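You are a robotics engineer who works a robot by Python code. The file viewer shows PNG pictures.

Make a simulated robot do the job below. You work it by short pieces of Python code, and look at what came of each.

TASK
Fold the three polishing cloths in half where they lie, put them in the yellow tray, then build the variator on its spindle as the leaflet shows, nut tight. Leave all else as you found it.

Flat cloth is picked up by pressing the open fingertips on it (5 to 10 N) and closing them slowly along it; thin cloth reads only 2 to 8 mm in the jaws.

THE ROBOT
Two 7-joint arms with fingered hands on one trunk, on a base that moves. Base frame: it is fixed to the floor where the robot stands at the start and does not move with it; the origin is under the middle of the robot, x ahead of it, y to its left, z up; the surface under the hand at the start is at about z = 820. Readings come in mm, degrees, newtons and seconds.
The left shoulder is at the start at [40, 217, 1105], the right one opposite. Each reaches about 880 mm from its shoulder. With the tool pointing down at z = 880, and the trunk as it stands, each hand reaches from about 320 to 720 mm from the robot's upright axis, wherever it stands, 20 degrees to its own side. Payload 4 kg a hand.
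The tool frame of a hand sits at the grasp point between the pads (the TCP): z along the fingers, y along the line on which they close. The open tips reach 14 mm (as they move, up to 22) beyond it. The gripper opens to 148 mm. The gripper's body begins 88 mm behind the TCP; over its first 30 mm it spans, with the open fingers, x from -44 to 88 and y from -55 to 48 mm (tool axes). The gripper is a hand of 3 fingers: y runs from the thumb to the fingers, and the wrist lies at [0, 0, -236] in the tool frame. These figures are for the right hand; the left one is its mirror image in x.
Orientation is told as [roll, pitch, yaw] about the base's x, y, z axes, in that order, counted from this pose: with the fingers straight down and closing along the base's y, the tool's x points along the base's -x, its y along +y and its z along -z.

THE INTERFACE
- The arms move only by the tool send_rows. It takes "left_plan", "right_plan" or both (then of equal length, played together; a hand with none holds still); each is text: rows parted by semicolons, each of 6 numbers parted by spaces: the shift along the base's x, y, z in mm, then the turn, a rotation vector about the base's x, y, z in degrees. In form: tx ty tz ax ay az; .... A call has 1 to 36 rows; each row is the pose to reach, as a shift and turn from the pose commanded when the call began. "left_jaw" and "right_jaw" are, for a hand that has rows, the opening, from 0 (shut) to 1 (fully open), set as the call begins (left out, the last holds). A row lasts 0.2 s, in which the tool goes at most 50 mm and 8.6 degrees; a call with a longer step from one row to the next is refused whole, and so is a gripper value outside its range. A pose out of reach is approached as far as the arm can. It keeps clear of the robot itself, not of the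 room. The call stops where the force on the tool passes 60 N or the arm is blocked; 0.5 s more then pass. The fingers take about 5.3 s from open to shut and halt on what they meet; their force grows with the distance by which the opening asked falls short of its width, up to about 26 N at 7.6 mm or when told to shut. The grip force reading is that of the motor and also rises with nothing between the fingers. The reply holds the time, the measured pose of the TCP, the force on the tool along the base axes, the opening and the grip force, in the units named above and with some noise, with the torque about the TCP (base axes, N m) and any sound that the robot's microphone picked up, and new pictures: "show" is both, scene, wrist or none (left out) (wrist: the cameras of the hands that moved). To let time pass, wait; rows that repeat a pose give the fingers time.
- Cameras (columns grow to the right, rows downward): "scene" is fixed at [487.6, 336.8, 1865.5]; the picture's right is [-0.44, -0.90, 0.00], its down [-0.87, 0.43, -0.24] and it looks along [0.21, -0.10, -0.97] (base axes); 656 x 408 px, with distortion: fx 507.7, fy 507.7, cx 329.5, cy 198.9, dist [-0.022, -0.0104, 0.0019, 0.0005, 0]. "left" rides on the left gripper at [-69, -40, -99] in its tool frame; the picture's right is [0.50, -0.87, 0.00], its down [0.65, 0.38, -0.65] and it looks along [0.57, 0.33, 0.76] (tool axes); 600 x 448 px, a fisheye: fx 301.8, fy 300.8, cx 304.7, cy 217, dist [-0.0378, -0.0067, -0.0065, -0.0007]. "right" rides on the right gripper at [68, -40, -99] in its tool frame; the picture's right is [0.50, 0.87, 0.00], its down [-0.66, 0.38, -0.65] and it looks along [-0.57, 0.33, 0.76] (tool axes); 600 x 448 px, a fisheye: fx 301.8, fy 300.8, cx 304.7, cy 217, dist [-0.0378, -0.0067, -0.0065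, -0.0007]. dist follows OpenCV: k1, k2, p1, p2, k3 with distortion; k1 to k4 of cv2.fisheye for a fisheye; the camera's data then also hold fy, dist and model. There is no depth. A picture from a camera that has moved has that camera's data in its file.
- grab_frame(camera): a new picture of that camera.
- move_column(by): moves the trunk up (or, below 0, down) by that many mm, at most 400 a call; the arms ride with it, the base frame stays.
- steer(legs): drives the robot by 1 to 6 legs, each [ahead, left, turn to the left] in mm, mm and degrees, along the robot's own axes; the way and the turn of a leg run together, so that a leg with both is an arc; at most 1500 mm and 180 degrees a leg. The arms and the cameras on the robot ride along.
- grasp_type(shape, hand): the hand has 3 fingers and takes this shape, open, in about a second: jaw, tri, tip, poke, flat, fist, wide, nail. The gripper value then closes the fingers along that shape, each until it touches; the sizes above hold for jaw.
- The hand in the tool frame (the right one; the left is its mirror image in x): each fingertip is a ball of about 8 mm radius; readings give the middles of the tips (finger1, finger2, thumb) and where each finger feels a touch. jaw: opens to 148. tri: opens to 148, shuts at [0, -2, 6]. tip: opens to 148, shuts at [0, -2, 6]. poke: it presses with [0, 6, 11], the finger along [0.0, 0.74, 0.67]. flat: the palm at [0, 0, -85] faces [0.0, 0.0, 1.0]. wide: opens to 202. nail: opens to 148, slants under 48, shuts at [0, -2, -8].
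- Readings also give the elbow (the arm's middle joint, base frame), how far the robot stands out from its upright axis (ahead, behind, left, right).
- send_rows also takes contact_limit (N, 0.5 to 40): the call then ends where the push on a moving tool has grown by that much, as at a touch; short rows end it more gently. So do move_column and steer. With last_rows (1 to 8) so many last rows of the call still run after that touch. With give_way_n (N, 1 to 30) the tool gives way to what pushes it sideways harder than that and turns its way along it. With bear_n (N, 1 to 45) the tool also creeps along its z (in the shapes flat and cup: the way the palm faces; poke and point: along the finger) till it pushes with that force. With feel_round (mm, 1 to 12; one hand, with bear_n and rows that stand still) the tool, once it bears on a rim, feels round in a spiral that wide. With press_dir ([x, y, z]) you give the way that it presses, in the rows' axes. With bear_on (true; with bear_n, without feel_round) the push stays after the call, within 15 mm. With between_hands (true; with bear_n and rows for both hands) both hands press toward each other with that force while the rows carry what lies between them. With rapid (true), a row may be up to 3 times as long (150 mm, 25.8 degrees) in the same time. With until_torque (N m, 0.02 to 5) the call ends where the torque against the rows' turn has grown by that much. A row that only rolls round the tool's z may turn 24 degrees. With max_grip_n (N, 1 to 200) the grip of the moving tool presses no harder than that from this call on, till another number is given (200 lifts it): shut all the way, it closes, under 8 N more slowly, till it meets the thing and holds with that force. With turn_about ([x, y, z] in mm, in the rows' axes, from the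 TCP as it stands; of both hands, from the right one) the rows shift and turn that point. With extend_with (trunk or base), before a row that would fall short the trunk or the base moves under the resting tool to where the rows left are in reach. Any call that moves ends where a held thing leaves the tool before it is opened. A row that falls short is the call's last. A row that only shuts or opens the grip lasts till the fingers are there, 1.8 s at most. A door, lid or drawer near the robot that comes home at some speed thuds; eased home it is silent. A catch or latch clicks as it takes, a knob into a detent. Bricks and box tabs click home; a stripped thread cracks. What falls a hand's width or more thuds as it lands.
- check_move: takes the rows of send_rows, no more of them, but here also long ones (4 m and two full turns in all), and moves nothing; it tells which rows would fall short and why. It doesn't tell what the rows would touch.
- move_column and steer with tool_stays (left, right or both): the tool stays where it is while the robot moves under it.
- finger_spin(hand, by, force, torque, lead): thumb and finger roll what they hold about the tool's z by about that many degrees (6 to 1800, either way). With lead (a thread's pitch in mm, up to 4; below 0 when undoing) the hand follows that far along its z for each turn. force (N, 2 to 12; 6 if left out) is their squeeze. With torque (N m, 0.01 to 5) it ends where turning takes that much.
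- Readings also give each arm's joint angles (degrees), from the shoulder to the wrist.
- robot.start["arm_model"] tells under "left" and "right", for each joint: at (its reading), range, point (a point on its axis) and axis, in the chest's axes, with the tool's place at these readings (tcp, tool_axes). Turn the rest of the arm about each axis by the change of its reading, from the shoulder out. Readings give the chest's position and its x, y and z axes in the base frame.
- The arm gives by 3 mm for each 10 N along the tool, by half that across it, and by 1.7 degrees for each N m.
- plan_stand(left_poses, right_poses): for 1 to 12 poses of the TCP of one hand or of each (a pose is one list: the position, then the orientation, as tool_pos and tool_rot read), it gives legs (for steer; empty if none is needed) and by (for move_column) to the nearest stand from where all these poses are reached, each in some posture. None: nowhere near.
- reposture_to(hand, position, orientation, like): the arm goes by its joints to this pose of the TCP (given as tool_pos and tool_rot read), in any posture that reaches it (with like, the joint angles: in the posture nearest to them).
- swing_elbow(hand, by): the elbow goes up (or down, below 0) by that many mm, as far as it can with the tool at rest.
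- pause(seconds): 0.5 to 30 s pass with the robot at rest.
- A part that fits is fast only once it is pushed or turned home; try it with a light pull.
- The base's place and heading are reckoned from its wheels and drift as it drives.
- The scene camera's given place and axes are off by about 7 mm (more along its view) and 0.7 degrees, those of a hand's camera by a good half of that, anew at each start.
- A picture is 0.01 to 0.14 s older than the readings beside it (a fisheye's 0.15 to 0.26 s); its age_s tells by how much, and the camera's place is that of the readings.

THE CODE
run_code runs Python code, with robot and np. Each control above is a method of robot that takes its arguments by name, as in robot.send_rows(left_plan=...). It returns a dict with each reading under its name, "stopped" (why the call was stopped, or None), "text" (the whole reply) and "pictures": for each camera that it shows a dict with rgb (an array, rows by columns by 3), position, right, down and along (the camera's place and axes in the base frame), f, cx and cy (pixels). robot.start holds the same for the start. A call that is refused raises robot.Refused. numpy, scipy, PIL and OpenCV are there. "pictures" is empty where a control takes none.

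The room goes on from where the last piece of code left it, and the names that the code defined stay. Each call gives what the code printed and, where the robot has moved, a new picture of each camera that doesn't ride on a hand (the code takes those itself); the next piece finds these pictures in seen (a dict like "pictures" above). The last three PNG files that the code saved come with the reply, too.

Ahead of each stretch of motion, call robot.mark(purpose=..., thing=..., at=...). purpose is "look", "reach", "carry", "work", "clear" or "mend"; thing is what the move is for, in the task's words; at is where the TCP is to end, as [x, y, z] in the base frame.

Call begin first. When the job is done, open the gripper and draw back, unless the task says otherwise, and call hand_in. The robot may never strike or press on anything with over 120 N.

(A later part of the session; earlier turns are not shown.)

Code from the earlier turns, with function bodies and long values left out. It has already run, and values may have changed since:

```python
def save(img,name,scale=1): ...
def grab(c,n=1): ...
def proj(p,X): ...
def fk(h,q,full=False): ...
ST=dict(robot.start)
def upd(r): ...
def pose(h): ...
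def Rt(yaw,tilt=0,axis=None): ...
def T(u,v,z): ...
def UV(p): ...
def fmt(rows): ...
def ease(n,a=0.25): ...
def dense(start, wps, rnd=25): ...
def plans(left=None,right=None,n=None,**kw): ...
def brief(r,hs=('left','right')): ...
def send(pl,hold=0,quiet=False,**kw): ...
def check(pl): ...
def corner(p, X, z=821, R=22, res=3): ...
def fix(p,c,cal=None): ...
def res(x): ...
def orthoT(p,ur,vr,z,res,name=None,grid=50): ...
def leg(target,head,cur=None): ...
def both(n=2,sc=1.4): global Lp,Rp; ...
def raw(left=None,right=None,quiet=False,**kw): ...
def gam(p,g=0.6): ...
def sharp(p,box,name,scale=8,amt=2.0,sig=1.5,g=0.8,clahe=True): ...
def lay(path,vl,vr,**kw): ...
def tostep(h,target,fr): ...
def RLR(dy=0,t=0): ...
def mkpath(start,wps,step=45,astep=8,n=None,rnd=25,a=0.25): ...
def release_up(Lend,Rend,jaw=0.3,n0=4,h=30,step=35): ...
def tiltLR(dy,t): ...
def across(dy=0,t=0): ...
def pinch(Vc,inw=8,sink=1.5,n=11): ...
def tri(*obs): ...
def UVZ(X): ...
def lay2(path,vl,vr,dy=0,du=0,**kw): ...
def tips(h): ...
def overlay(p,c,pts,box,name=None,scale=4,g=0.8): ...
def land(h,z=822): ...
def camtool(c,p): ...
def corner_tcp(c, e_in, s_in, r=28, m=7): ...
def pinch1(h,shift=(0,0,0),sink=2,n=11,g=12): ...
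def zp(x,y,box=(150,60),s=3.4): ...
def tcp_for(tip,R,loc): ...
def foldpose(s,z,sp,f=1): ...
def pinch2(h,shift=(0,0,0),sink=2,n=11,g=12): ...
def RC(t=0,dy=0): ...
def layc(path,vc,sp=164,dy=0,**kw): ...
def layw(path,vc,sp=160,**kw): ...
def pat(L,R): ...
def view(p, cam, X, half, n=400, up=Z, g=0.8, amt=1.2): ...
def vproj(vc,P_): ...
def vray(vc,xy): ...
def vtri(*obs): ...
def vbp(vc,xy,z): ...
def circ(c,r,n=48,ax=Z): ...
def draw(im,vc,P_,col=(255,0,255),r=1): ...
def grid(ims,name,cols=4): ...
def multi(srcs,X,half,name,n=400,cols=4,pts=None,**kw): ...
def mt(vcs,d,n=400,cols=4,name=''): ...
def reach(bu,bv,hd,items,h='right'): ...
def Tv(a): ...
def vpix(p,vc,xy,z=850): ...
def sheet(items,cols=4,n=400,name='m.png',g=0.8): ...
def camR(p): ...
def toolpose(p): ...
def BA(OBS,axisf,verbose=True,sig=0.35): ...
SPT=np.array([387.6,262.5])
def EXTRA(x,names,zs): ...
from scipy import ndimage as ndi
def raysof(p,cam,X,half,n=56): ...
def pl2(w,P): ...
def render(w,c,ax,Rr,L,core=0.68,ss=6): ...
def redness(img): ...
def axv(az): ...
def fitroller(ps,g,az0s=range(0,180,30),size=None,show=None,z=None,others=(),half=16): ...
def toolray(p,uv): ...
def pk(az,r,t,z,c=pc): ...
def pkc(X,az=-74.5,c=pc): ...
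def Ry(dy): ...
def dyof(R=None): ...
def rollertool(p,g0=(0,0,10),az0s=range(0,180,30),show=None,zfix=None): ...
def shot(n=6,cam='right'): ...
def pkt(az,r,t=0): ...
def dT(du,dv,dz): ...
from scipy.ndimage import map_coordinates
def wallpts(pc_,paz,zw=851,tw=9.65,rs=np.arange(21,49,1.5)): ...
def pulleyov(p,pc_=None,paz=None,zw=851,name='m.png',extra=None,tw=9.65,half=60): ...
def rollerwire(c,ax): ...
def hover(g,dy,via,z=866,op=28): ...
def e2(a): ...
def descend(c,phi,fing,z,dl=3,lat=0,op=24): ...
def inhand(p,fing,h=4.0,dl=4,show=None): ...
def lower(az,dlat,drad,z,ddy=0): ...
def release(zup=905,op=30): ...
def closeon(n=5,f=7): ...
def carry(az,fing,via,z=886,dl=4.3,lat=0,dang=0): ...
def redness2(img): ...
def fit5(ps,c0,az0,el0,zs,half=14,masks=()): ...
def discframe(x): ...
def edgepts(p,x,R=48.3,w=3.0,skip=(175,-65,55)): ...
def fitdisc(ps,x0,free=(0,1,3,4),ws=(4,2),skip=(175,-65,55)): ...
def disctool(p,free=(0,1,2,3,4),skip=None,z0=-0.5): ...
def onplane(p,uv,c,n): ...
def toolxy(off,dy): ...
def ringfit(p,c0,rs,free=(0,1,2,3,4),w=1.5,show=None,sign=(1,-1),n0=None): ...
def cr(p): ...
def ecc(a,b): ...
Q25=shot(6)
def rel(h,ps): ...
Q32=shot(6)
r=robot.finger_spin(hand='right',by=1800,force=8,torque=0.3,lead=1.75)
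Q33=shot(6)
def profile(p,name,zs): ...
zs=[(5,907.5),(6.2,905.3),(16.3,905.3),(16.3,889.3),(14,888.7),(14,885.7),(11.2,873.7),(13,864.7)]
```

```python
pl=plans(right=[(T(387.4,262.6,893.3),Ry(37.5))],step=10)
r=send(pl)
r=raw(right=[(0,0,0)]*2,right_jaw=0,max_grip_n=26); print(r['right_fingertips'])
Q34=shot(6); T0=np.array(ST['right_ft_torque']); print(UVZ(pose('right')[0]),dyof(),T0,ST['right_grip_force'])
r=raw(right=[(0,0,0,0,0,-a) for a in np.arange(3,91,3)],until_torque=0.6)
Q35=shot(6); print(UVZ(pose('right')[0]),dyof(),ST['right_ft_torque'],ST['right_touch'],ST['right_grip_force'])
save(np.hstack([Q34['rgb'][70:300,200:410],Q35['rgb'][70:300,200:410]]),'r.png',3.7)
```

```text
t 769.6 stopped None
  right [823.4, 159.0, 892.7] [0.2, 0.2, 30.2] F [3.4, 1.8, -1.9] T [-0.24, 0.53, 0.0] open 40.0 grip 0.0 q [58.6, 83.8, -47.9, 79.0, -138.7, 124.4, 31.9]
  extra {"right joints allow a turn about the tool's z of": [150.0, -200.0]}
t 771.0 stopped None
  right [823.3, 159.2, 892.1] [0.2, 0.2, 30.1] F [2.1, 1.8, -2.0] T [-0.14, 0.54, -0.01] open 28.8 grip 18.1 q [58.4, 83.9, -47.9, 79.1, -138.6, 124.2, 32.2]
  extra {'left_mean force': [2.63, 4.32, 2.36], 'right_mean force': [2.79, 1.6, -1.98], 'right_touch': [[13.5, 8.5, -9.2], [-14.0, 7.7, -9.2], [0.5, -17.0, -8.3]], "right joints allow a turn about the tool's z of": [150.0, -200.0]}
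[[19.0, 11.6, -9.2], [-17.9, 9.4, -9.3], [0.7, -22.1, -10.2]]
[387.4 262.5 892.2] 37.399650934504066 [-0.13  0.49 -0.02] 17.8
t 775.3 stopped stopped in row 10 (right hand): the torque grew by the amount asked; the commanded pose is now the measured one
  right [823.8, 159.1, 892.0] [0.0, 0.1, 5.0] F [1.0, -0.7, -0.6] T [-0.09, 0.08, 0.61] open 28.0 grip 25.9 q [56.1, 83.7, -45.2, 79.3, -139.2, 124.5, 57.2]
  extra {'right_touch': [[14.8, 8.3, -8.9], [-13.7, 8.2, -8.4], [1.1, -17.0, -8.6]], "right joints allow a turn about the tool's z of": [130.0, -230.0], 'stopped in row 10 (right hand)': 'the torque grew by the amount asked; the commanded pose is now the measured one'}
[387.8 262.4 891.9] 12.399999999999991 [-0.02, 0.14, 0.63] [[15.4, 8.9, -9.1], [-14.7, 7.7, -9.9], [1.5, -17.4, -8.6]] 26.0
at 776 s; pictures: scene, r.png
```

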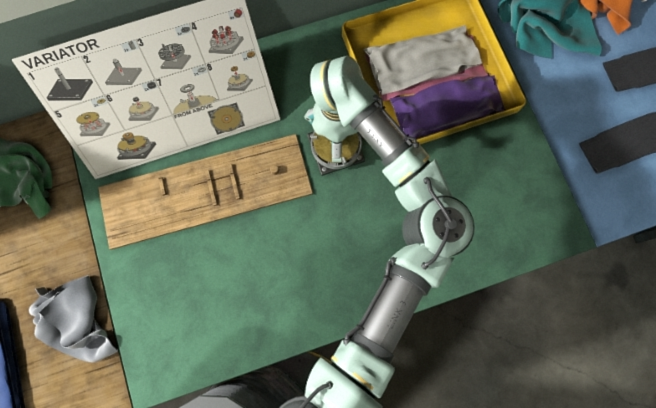

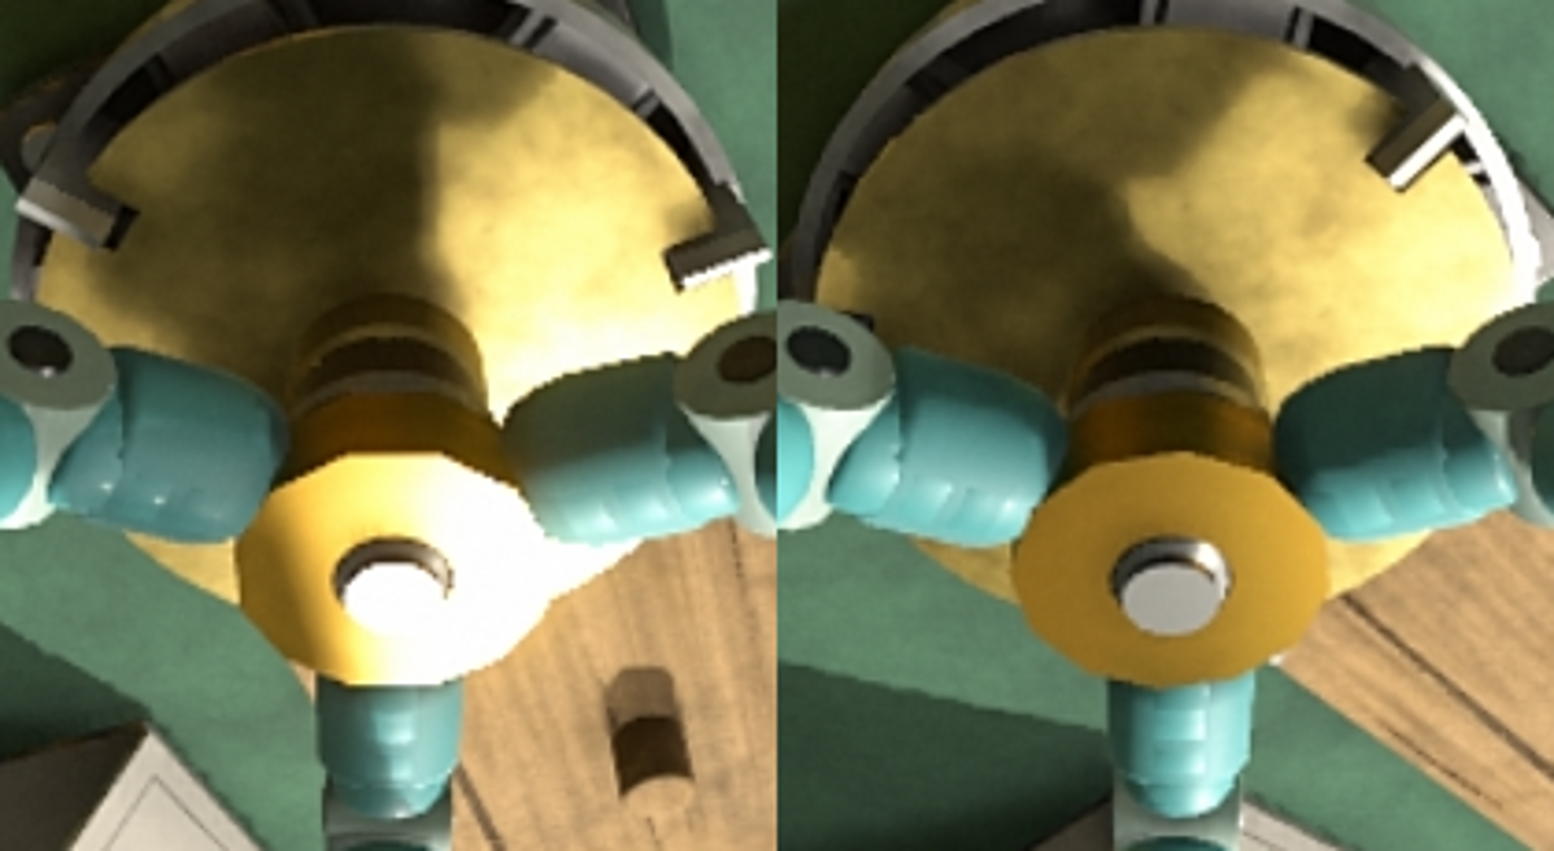

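```python
def nutang(p,z=904.8):
    pf=fix(p,'right'); best=None; P,Rw=toolpose(p); B=p['rgb'].astype(np.float32)
    c=onplane(p,NUTC,T(0,0,z),np.array([0,0,1.])); az=np.arange(0,360,2.); rr=np.arange(14.5,18.5,0.05); R=[]
    for a in az:
        uv=np.array(proj(pf,c+rr[:,None]*axv(a))); col=np.stack([map_coordinates(B[...,k],[uv[:,1],uv[:,0]],order=1) for k in range(3)],1)
        g=np.linalg.norm(np.gradient(ndi.gaussian_filter1d(col,4,axis=0),axis=0),axis=1); R.append(rr[np.argmax(g)])
    R=np.array(R); R=np.clip(R-ndi.median_filter(R,15,mode='wrap'),-0.5,0.5); s=(R*np.exp(12j*np.radians(az))).mean()
    return round(np.degrees(np.angle(s))/12%30,1),round(abs(s),3)
NUTC=(306.0,215.3)
print(nutang(Q34),nutang(Q35))
r=raw(right=[(0,0,0,0,0,-a) for a in np.arange(2,41,2)],until_torque=0.4)
Q36=shot(6); print(dyof(),ST['right_ft_torque'],ST['right_touch'],ST['right_grip_force'],nutang(Q36))
save(np.hstack([Q35['rgb'][70:300,200:410],Q36['rgb'][70:300,200:410]]),'r.png',3.7)
```

```text
(np.float64(5.0), np.float64(0.013)) (np.float64(17.4), np.float64(0.013))
t 780.2 stopped None
  right [828.4, 158.8, 893.2] [0.1, -0.2, -35.3] F [17.7, -0.6, 0.7] T [-0.06, 0.33, 0.19] open 26.5 grip 25.7 q [53.1, 83.1, -40.7, 79.0, -141.2, 125.9, 96.3]
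  extra {'right_touch': [[14.5, 10.1, -10.1], [-9.9, 5.5, -10.5], [0.7, -19.3, -8.2]], "right joints allow a turn about the tool's z of": [90.0, -270.0]}
-28.099301866881476 [-0.05, 0.33, 0.18] [[14.4, 9.5, -10.5], [-9.6, 6.5, -10.1], [1.5, -19.0, -8.2]] 26.7 (np.float64(3.2), np.float64(0.033))
at 781 s; pictures: scene, r.png
```

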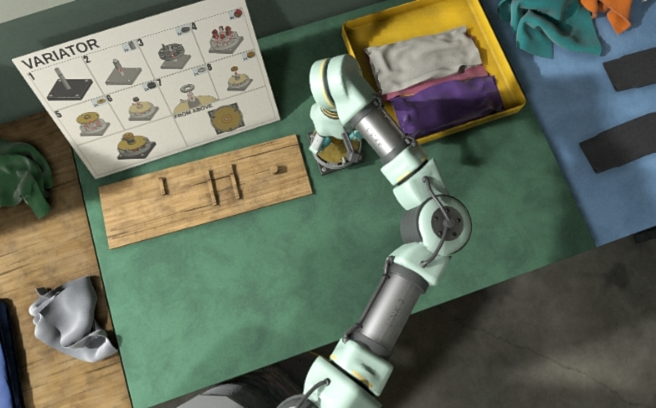

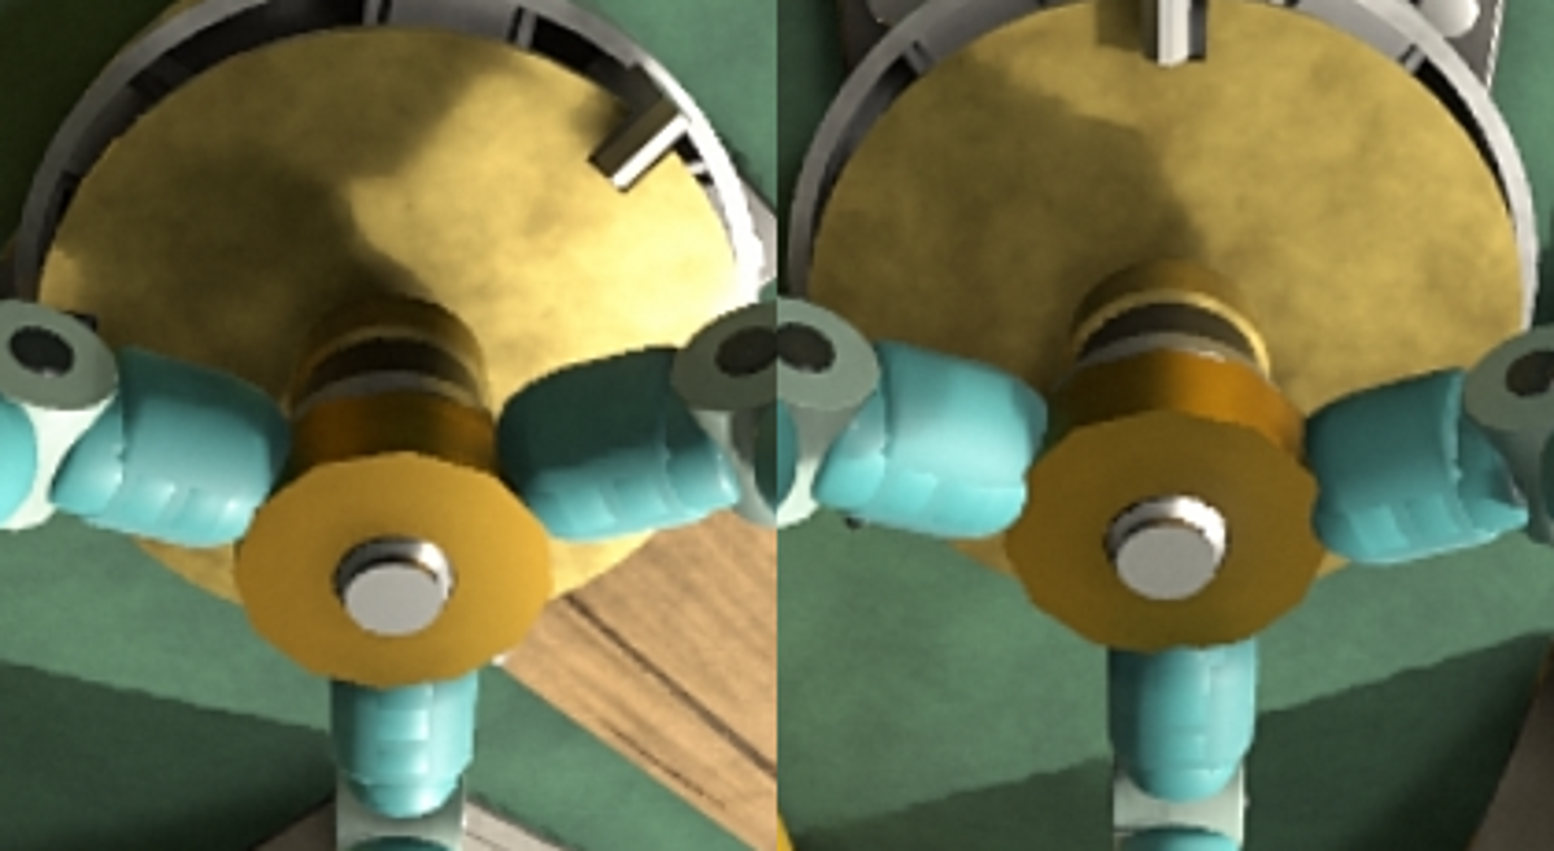

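```python
print([k for k in r.keys() if 'sound' in k or 'heard' in k], r['text'][-300:])
r=raw(right=[(0,0,0)]*2,right_jaw=40/148)
pl=plans(right=[(T(387.4,262.6,893.0),Ry(-13))],step=5)
r=send(pl)
Q37=shot(8); print(UVZ(pose('right')[0]),dyof(),ST['right_ft_torque'])
def nutview(p,z=904.8): 
    im=orthoT(fix(p,'right'),(365,410),(240,285),z,12,'tmp.png',100); return im
from PIL import Image
ims=[]
for p in (Q33,Q34,Q35,Q36,Q37):
    nutview(p); ims.append(np.array(Image.open('tmp.png').convert('RGB')))
grid(ims,'m.png',3)
```

```text
[] turn about the tool's z of: [90.0, -270.0]
trunk travel left (down, up): [-271.0, 235.0]
robot x, y, heading: [235.6, 610.7, 22.1]
stands out: [450.0, 280.0, 560.0, 700.0]
chest position: [242.5, 609.9, 1100.1]
chest axes: [[0.9263, 0.3767, -0.0057], [-0.3767, 0.9263, 0.0022], [0.0061, 0.0001, 1.0]]
t 783.3 stopped None
  right [829.6, 159.4, 893.7] [0.1, -0.1, -35.4] F [1.1, 0.8, -1.1] T [-0.13, 0.18, -0.04] open 40.0 grip 0.1 q [54.1, 82.2, -41.1, 77.8, -142.5, 126.9, 95.3]
  extra {'left_mean force': [2.21, 4.07, 2.48], 'right_mean force': [2.25, 0.4, -1.33], "right joints allow a turn about the tool's z of": [90.0, -270.0]}
t 784.5 stopped None
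  right [818.5, 159.3, 891.7] [-0.3, 0.0, -20.9] F [1.8, 0.0, -0.8] T [-0.03, 0.18, -0.01] open 40.5 grip 0.0 q [52.4, 84.5, -42.0, 80.8, -138.6, 124.1, 84.1]
  extra {'right_touch': [None, [-18.7, 9.6, -7.5], None], "right joints allow a turn about the tool's z of": [100.0, -260.0]}
[382.5 262.2 891.8] -13.599999999999994 [-0.05, 0.19, -0.01]
at 785 s; pictures: scene, tmp.png, m.png
```

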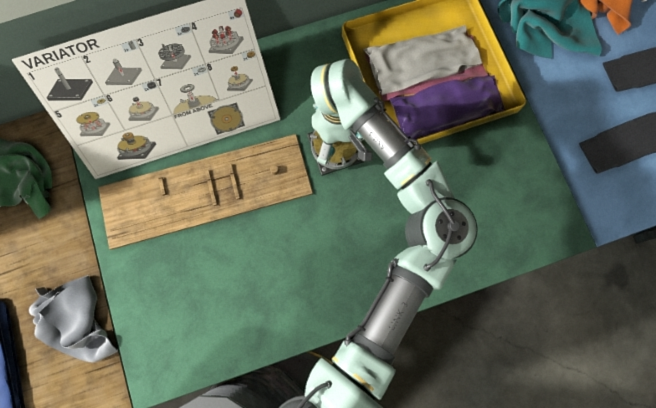

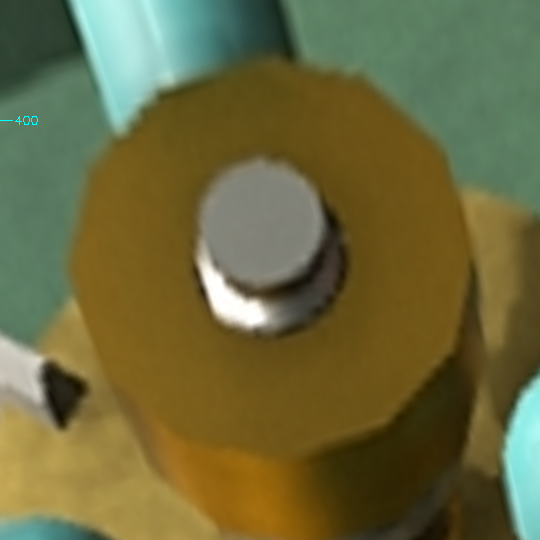

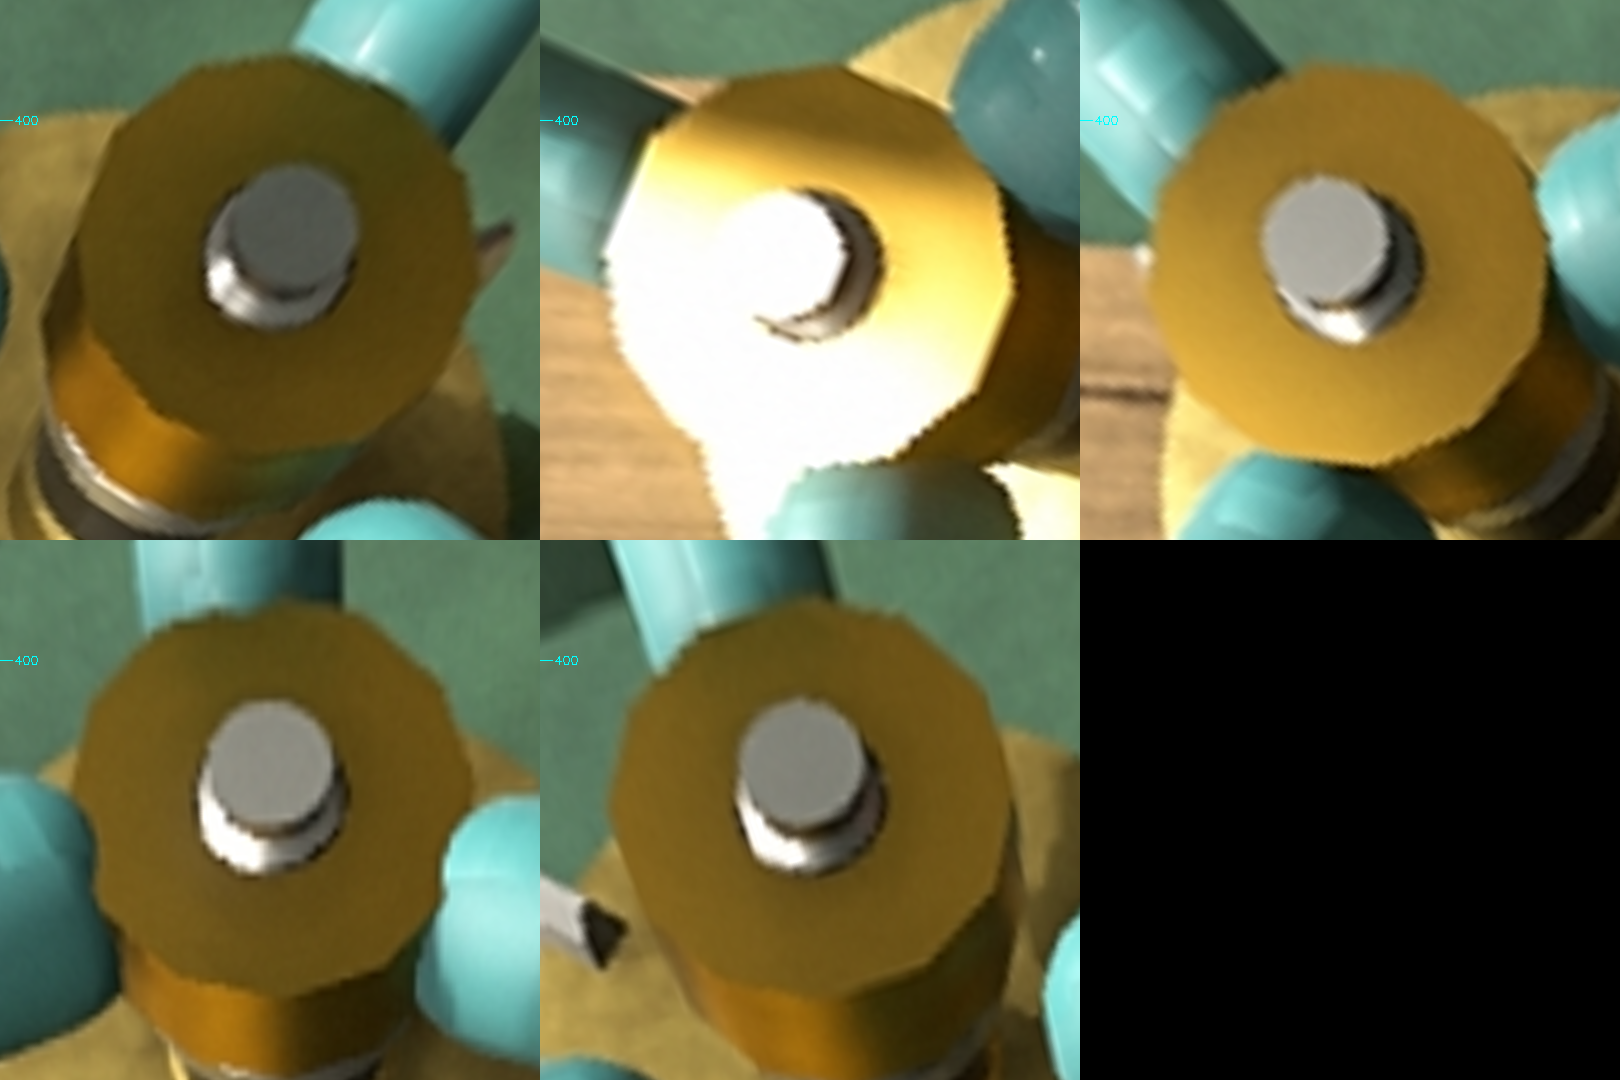

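```python
r=raw(right=[dT(2.5,0.2,0.6),dT(5.3,0.3,1.2),dT(5.3,0.3,1.2)]); print(UVZ(pose('right')[0]))
if abs(UVZ(pose('right')[0])[0]-387.5)<1.3:
    r=raw(right=[(0,0,0)]*4,right_jaw=0,max_grip_n=26); print(r['right_fingertips'])
    Q38=shot(6); print(UVZ(pose('right')[0]),dyof(),ST['right_ft_torque'],ST['right_grip_force'])
    r=raw(right=[(0,0,0,0,0,-a) for a in np.arange(1.5,22.6,1.5)],until_torque=0.6)
    Q39=shot(6); print(UVZ(pose('right')[0]),dyof(),ST['right_ft_torque'],ST['right_touch'],ST['right_grip_force'])
    ims=[]
    for p in (Q37,Q38,Q39):
        nutview(p); ims.append(np.array(Image.open('tmp.png').convert('RGB')))
    grid(ims,'m.png',3)
```

```text
t 786.0 stopped None
  right [823.2, 158.8, 893.0] [-0.2, 0.0, -20.9] F [0.6, 0.6, -0.8] T [-0.12, 0.12, 0.0] open 40.3 grip 0.3 q [53.8, 83.5, -42.2, 79.4, -140.5, 125.6, 82.4]
  extra {"right joints allow a turn about the tool's z of": [100.0, -250.0]}
[387.3 262.1 893. ]
t 787.6 stopped None
  right [823.4, 159.4, 891.8] [-0.3, 0.1, -20.9] F [1.2, 2.5, -0.4] T [-0.14, 0.18, 0.01] open 28.8 grip 27.1 q [53.6, 83.5, -42.2, 79.5, -140.4, 125.4, 82.7]
  extra {'left_mean force': [2.93, 4.22, 2.88], 'right_mean force': [0.73, 1.36, -0.49], 'right_touch': [[13.1, 7.9, -8.9], [-13.8, 8.0, -10.2], [-0.2, -17.2, -9.8]], "right joints allow a turn about the tool's z of": [100.0, -250.0]}
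[[18.5, 9.7, -8.0], [-17.4, 10.4, -10.2], [0.3, -21.8, -9.2]]
[387.5 262.7 891.8] -13.599999999999994 [-0.16, 0.18, 0.02] 25.7
t 793.3 stopped None
  right [824.7, 161.5, 892.2] [-0.3, 0.0, -42.8] F [6.6, 4.0, -1.1] T [0.02, 0.25, 0.23] open 26.7 grip 25.5 q [51.8, 83.0, -39.6, 79.5, -141.6, 126.5, 104.0]
  extra {'right_touch': [[5.7, 11.6, -10.9], [-13.9, 8.5, -9.5], [-0.8, -20.1, -8.7]], "right joints allow a turn about the tool's z of": [80.0, -280.0]}
[388.7 265.  892.3] -35.599999999999994 [0.01, 0.32, 0.16] [[6.7, 11.3, -11.2], [-13.2, 7.9, -9.7], [-1.0, -20.1, -8.5]] 26.1
at 794 s; pictures: scene, tmp.png, m.png
```

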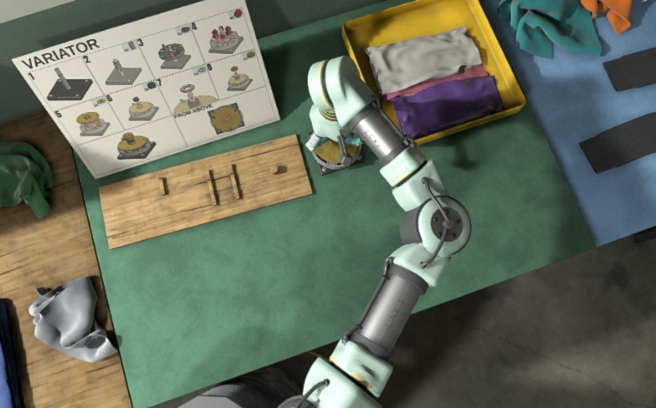

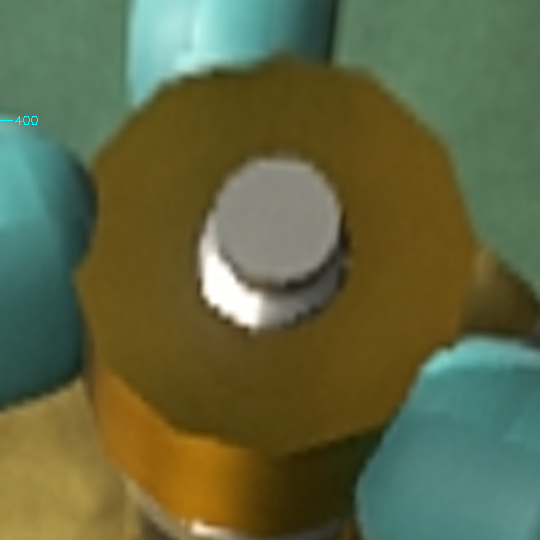

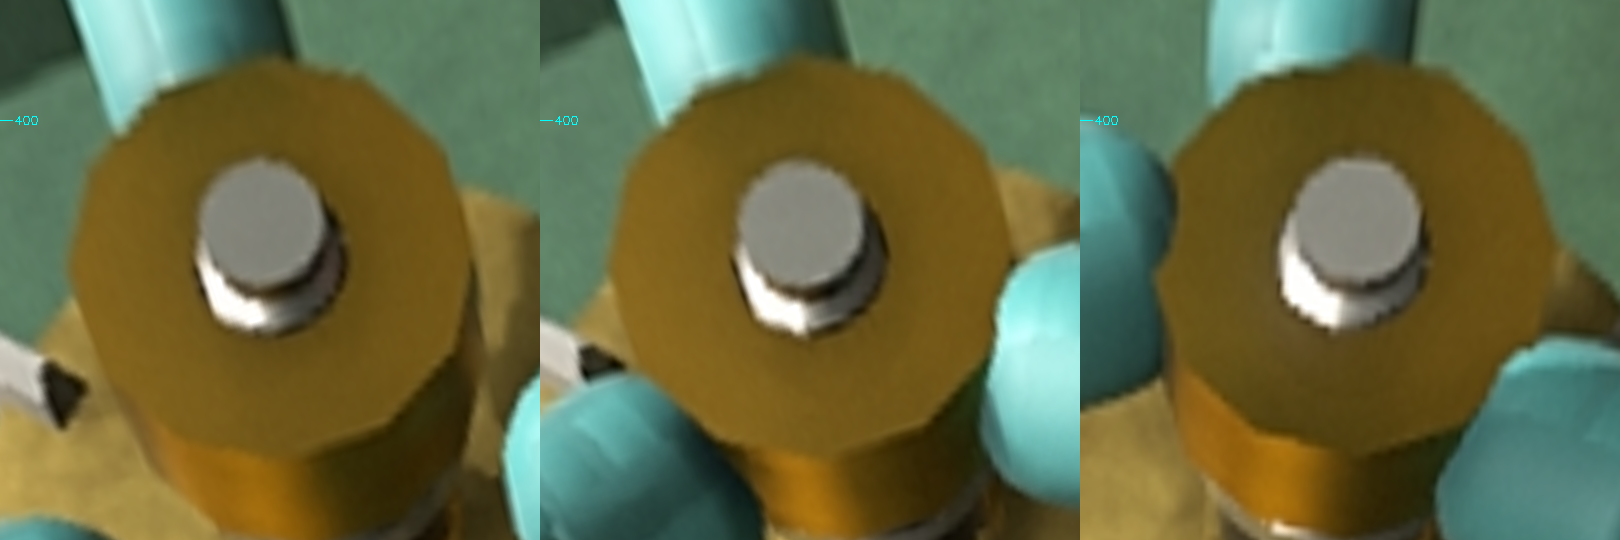

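```python
import inspect
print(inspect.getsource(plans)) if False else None
p0,R0=pose('right')
print(UVZ(p0), dyof(R0) if True else None)
robot.mark(purpose='clear',thing='nut',at=[float(x) for x in T(387.5,262.5,960)])
r=raw(right=[(0,0,0)]*2,right_jaw=44/148)
print(r['text'] if isinstance(r,dict) else r)
```

```text
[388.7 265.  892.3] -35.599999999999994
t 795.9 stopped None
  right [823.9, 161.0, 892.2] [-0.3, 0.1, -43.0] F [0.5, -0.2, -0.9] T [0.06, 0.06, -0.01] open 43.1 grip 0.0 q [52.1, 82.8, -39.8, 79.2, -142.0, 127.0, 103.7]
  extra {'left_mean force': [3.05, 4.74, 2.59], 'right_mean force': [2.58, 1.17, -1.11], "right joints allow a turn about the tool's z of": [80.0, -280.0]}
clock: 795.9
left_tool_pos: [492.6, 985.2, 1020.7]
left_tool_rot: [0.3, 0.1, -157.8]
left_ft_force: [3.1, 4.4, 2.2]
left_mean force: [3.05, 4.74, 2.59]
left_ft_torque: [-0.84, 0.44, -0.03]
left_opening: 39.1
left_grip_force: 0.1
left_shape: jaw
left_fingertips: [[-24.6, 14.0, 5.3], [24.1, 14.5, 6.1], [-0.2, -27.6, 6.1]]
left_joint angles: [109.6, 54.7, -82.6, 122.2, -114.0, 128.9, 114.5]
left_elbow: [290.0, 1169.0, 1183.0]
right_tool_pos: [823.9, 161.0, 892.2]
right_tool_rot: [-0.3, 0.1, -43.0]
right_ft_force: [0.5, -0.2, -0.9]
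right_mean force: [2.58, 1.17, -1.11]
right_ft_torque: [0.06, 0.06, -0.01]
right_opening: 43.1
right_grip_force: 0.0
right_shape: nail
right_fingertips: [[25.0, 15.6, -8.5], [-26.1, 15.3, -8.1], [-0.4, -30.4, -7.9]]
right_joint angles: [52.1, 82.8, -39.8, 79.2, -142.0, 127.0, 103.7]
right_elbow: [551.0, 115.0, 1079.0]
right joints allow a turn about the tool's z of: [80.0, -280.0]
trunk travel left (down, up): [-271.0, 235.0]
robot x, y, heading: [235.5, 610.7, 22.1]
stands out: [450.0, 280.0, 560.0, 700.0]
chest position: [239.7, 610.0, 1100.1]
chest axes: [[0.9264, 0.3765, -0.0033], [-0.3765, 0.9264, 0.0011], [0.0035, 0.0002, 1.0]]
at 796 s; pictures: scene
```

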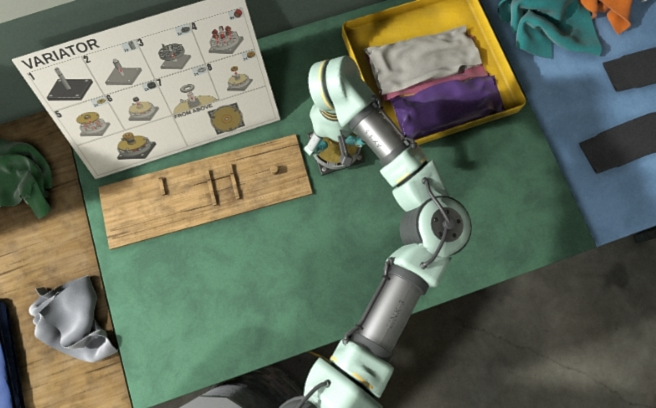

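```python
r=raw(right=[(0,0,8),(0,0,20),(0,0,38),(0,0,58)])
p=shot('final1')
print(UVZ(pose('right')[0]))
```

```text
t 797.2 stopped None
  right [822.7, 158.5, 951.2] [-0.3, 0.2, -43.4] F [0.6, 0.0, -1.3] T [0.03, 0.08, -0.02] open 43.1 grip 0.1 q [68.1, 81.6, -45.5, 77.0, -156.8, 145.4, 90.0]
  extra {"right joints allow a turn about the tool's z of": [80.0, -270.0]}
Traceback (most recent call last):
  File "code287", line 2, in <module>
    p=shot('final1')
  File "code200", line 2, in shot
    r=robot.pause(seconds=0.5); upd(r); return grab(cam,n)
                                               ~~~~^^^^^^^
  File "code2", line 4, in grab
    for i in range(n):
             ~~~~~^^^
TypeError: 'str' object cannot be interpreted as an integer
at 798 s; pictures: scene
```

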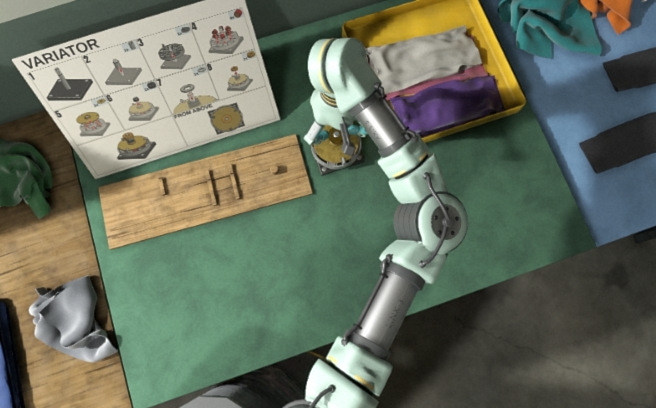

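```python
p=grab('right',4)
print(type(p), p.keys() if isinstance(p,dict) else None)
from PIL import Image
im=Image.fromarray(np.clip(p['rgb'],0,255).astype(np.uint8))
im.resize((1200,896),Image.LANCZOS).save('final1.png')
print(UVZ(pose('right')[0]), dyof(pose('right')[1]))
```

```text
<class 'dict'> dict_keys(['position', 'right', 'down', 'along', 'f', 'cx', 'cy', 'fy', 'dist', 'model', 'age_s', 'rgb'])
[386.8 261.8 951.2] -36.09860371674973
at 798 s; pictures: final1.png
```

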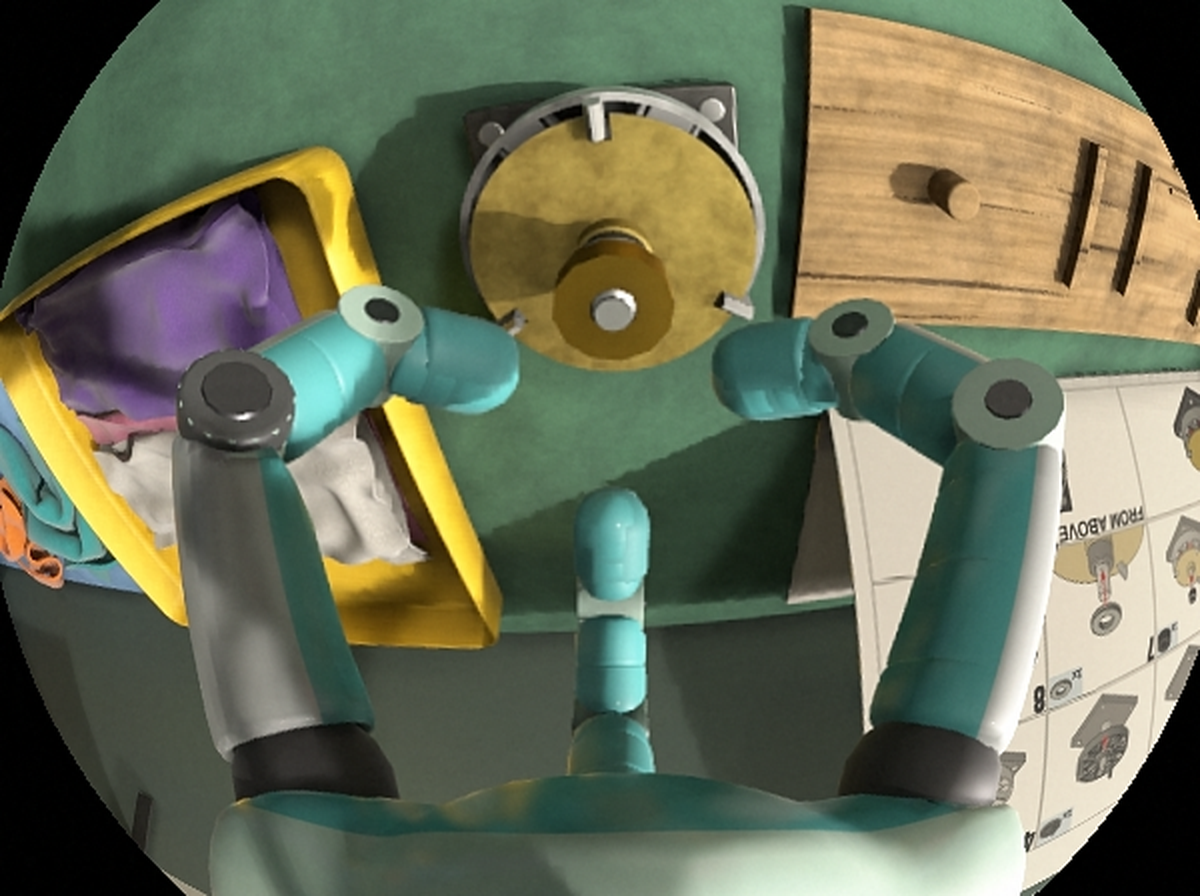

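```python
p0,R0=pose('right')
tgt=T(265,300,985)
d=np.array(tgt)-np.array(p0)
n=6
s=[0.08,0.27,0.5,0.73,0.92,1.0]
rows='; '.join('%.1f %.1f %.1f 0 0 0'%tuple(d*k) for k in s)
c=robot.check_move(right_plan=rows)
print(c['text'])
```

```text
every row is in reach
right fingertips at the last pose, as now bent (base frame): [[698.0, 241.0, 993.0], [736.0, 205.0, 992.0], [686.0, 190.0, 993.0]]
at 798 s; pictures: scene
```

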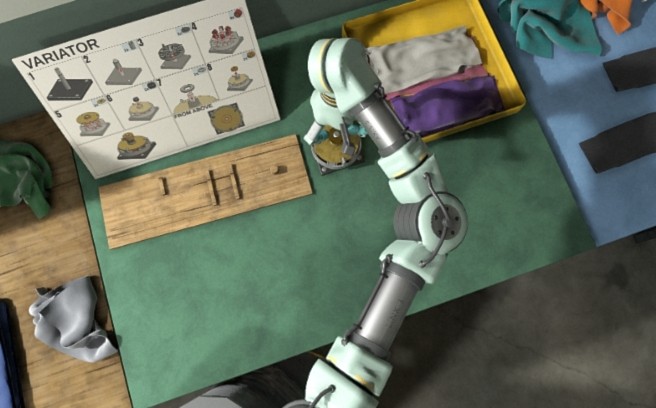

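```python
robot.mark(purpose='clear',thing='variator',at=[float(x) for x in tgt])
r=raw(right=[tuple(d*k) for k in s],right_jaw=0.5)
p=grab('right',4)
Image.fromarray(np.clip(p['rgb'],0,255).astype(np.uint8)).resize((1200,896),Image.LANCZOS).save('final2.png')
ps=grab('scene',6)
Image.fromarray(np.clip(ps['rgb'],0,255).astype(np.uint8)).resize((1640,1020),Image.LANCZOS).save('final_scene.png')
```

```text
t 799.3 stopped None
  right [706.0, 212.0, 984.9] [-0.3, 0.1, -43.5] F [1.3, -0.1, -0.8] T [0.04, 0.19, -0.01] open 73.6 grip 0.0 q [70.1, 97.4, -49.2, 109.5, -134.4, 140.3, 116.0]
  extra {"right joints allow a turn about the tool's z of": [60.0, -300.0]}
at 799 s; pictures: scene, final2.png, final_scene.png
```

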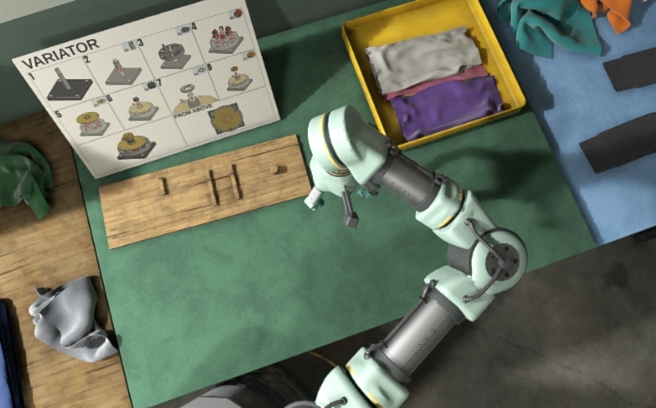

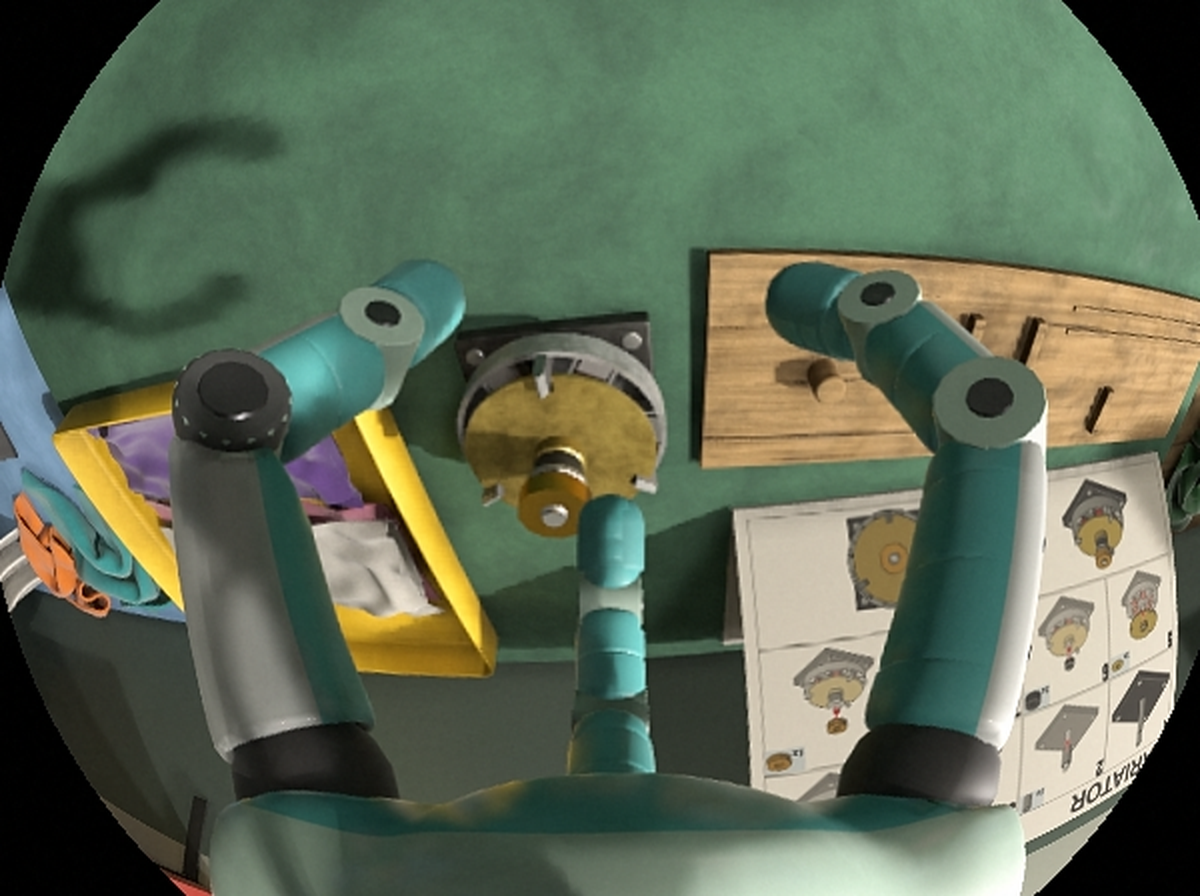

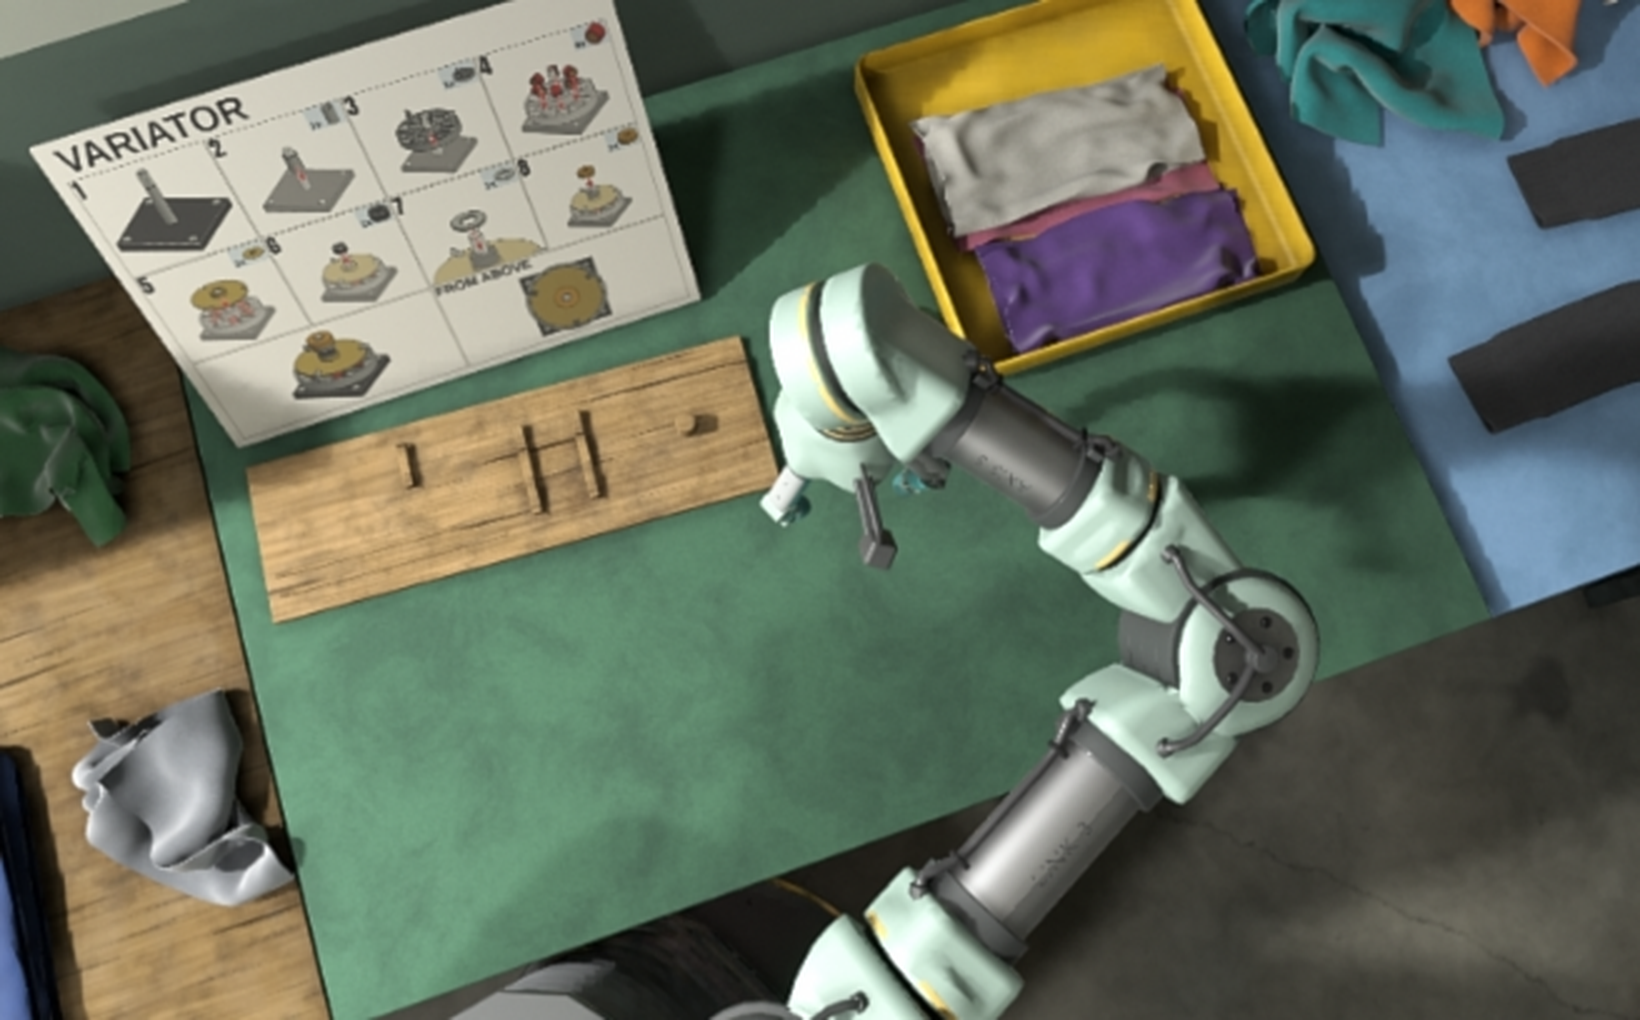

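```python
p=grab('right',12)
a=np.clip(p['rgb'],0,255).astype(np.uint8)
Image.fromarray(a[150:285,215:350]).resize((1080,1080),Image.BICUBIC).save('final_zoom.png')
```

```text
at 799 s; pictures: final_zoom.png
```

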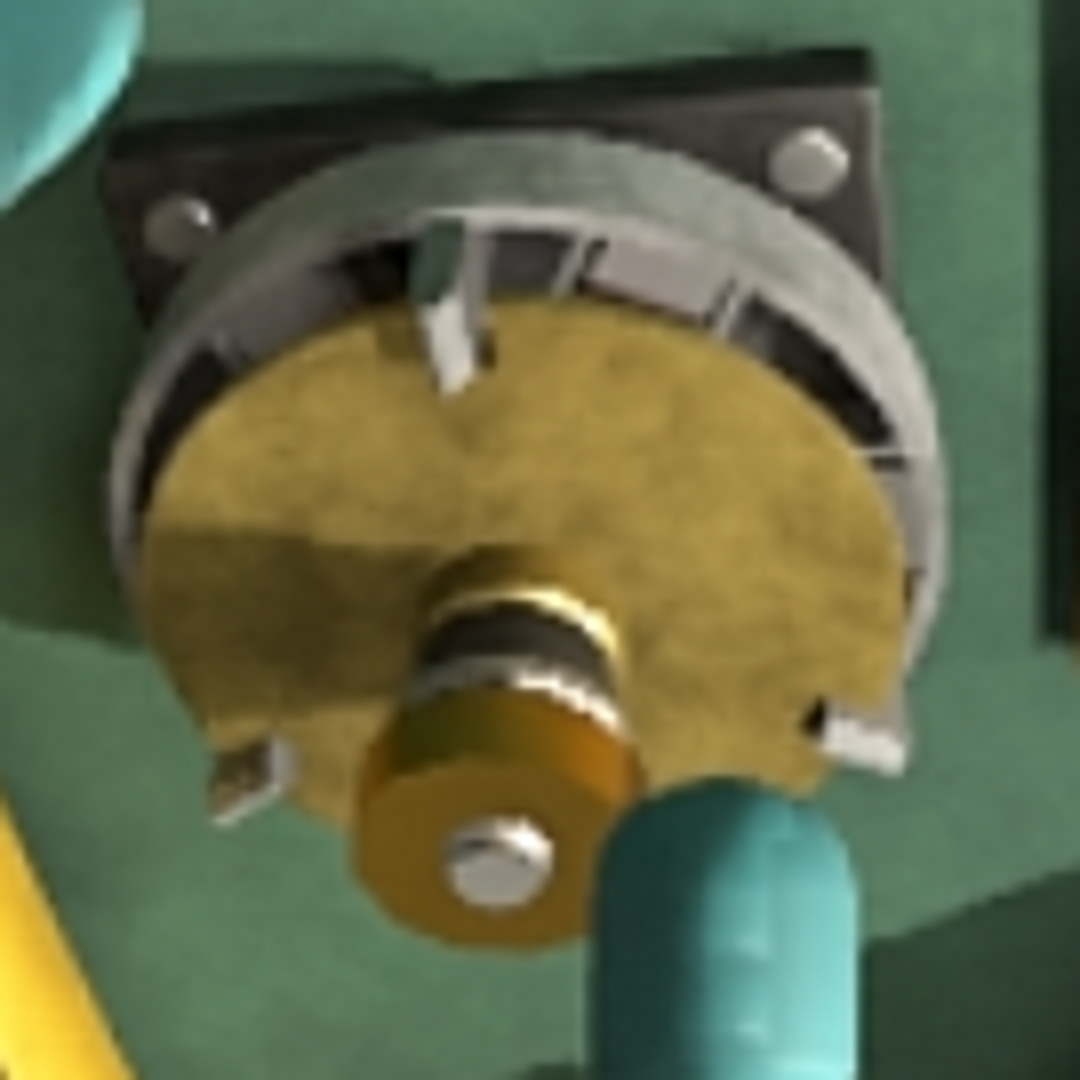

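Request:
hand_in()

```text
Handed in.
```

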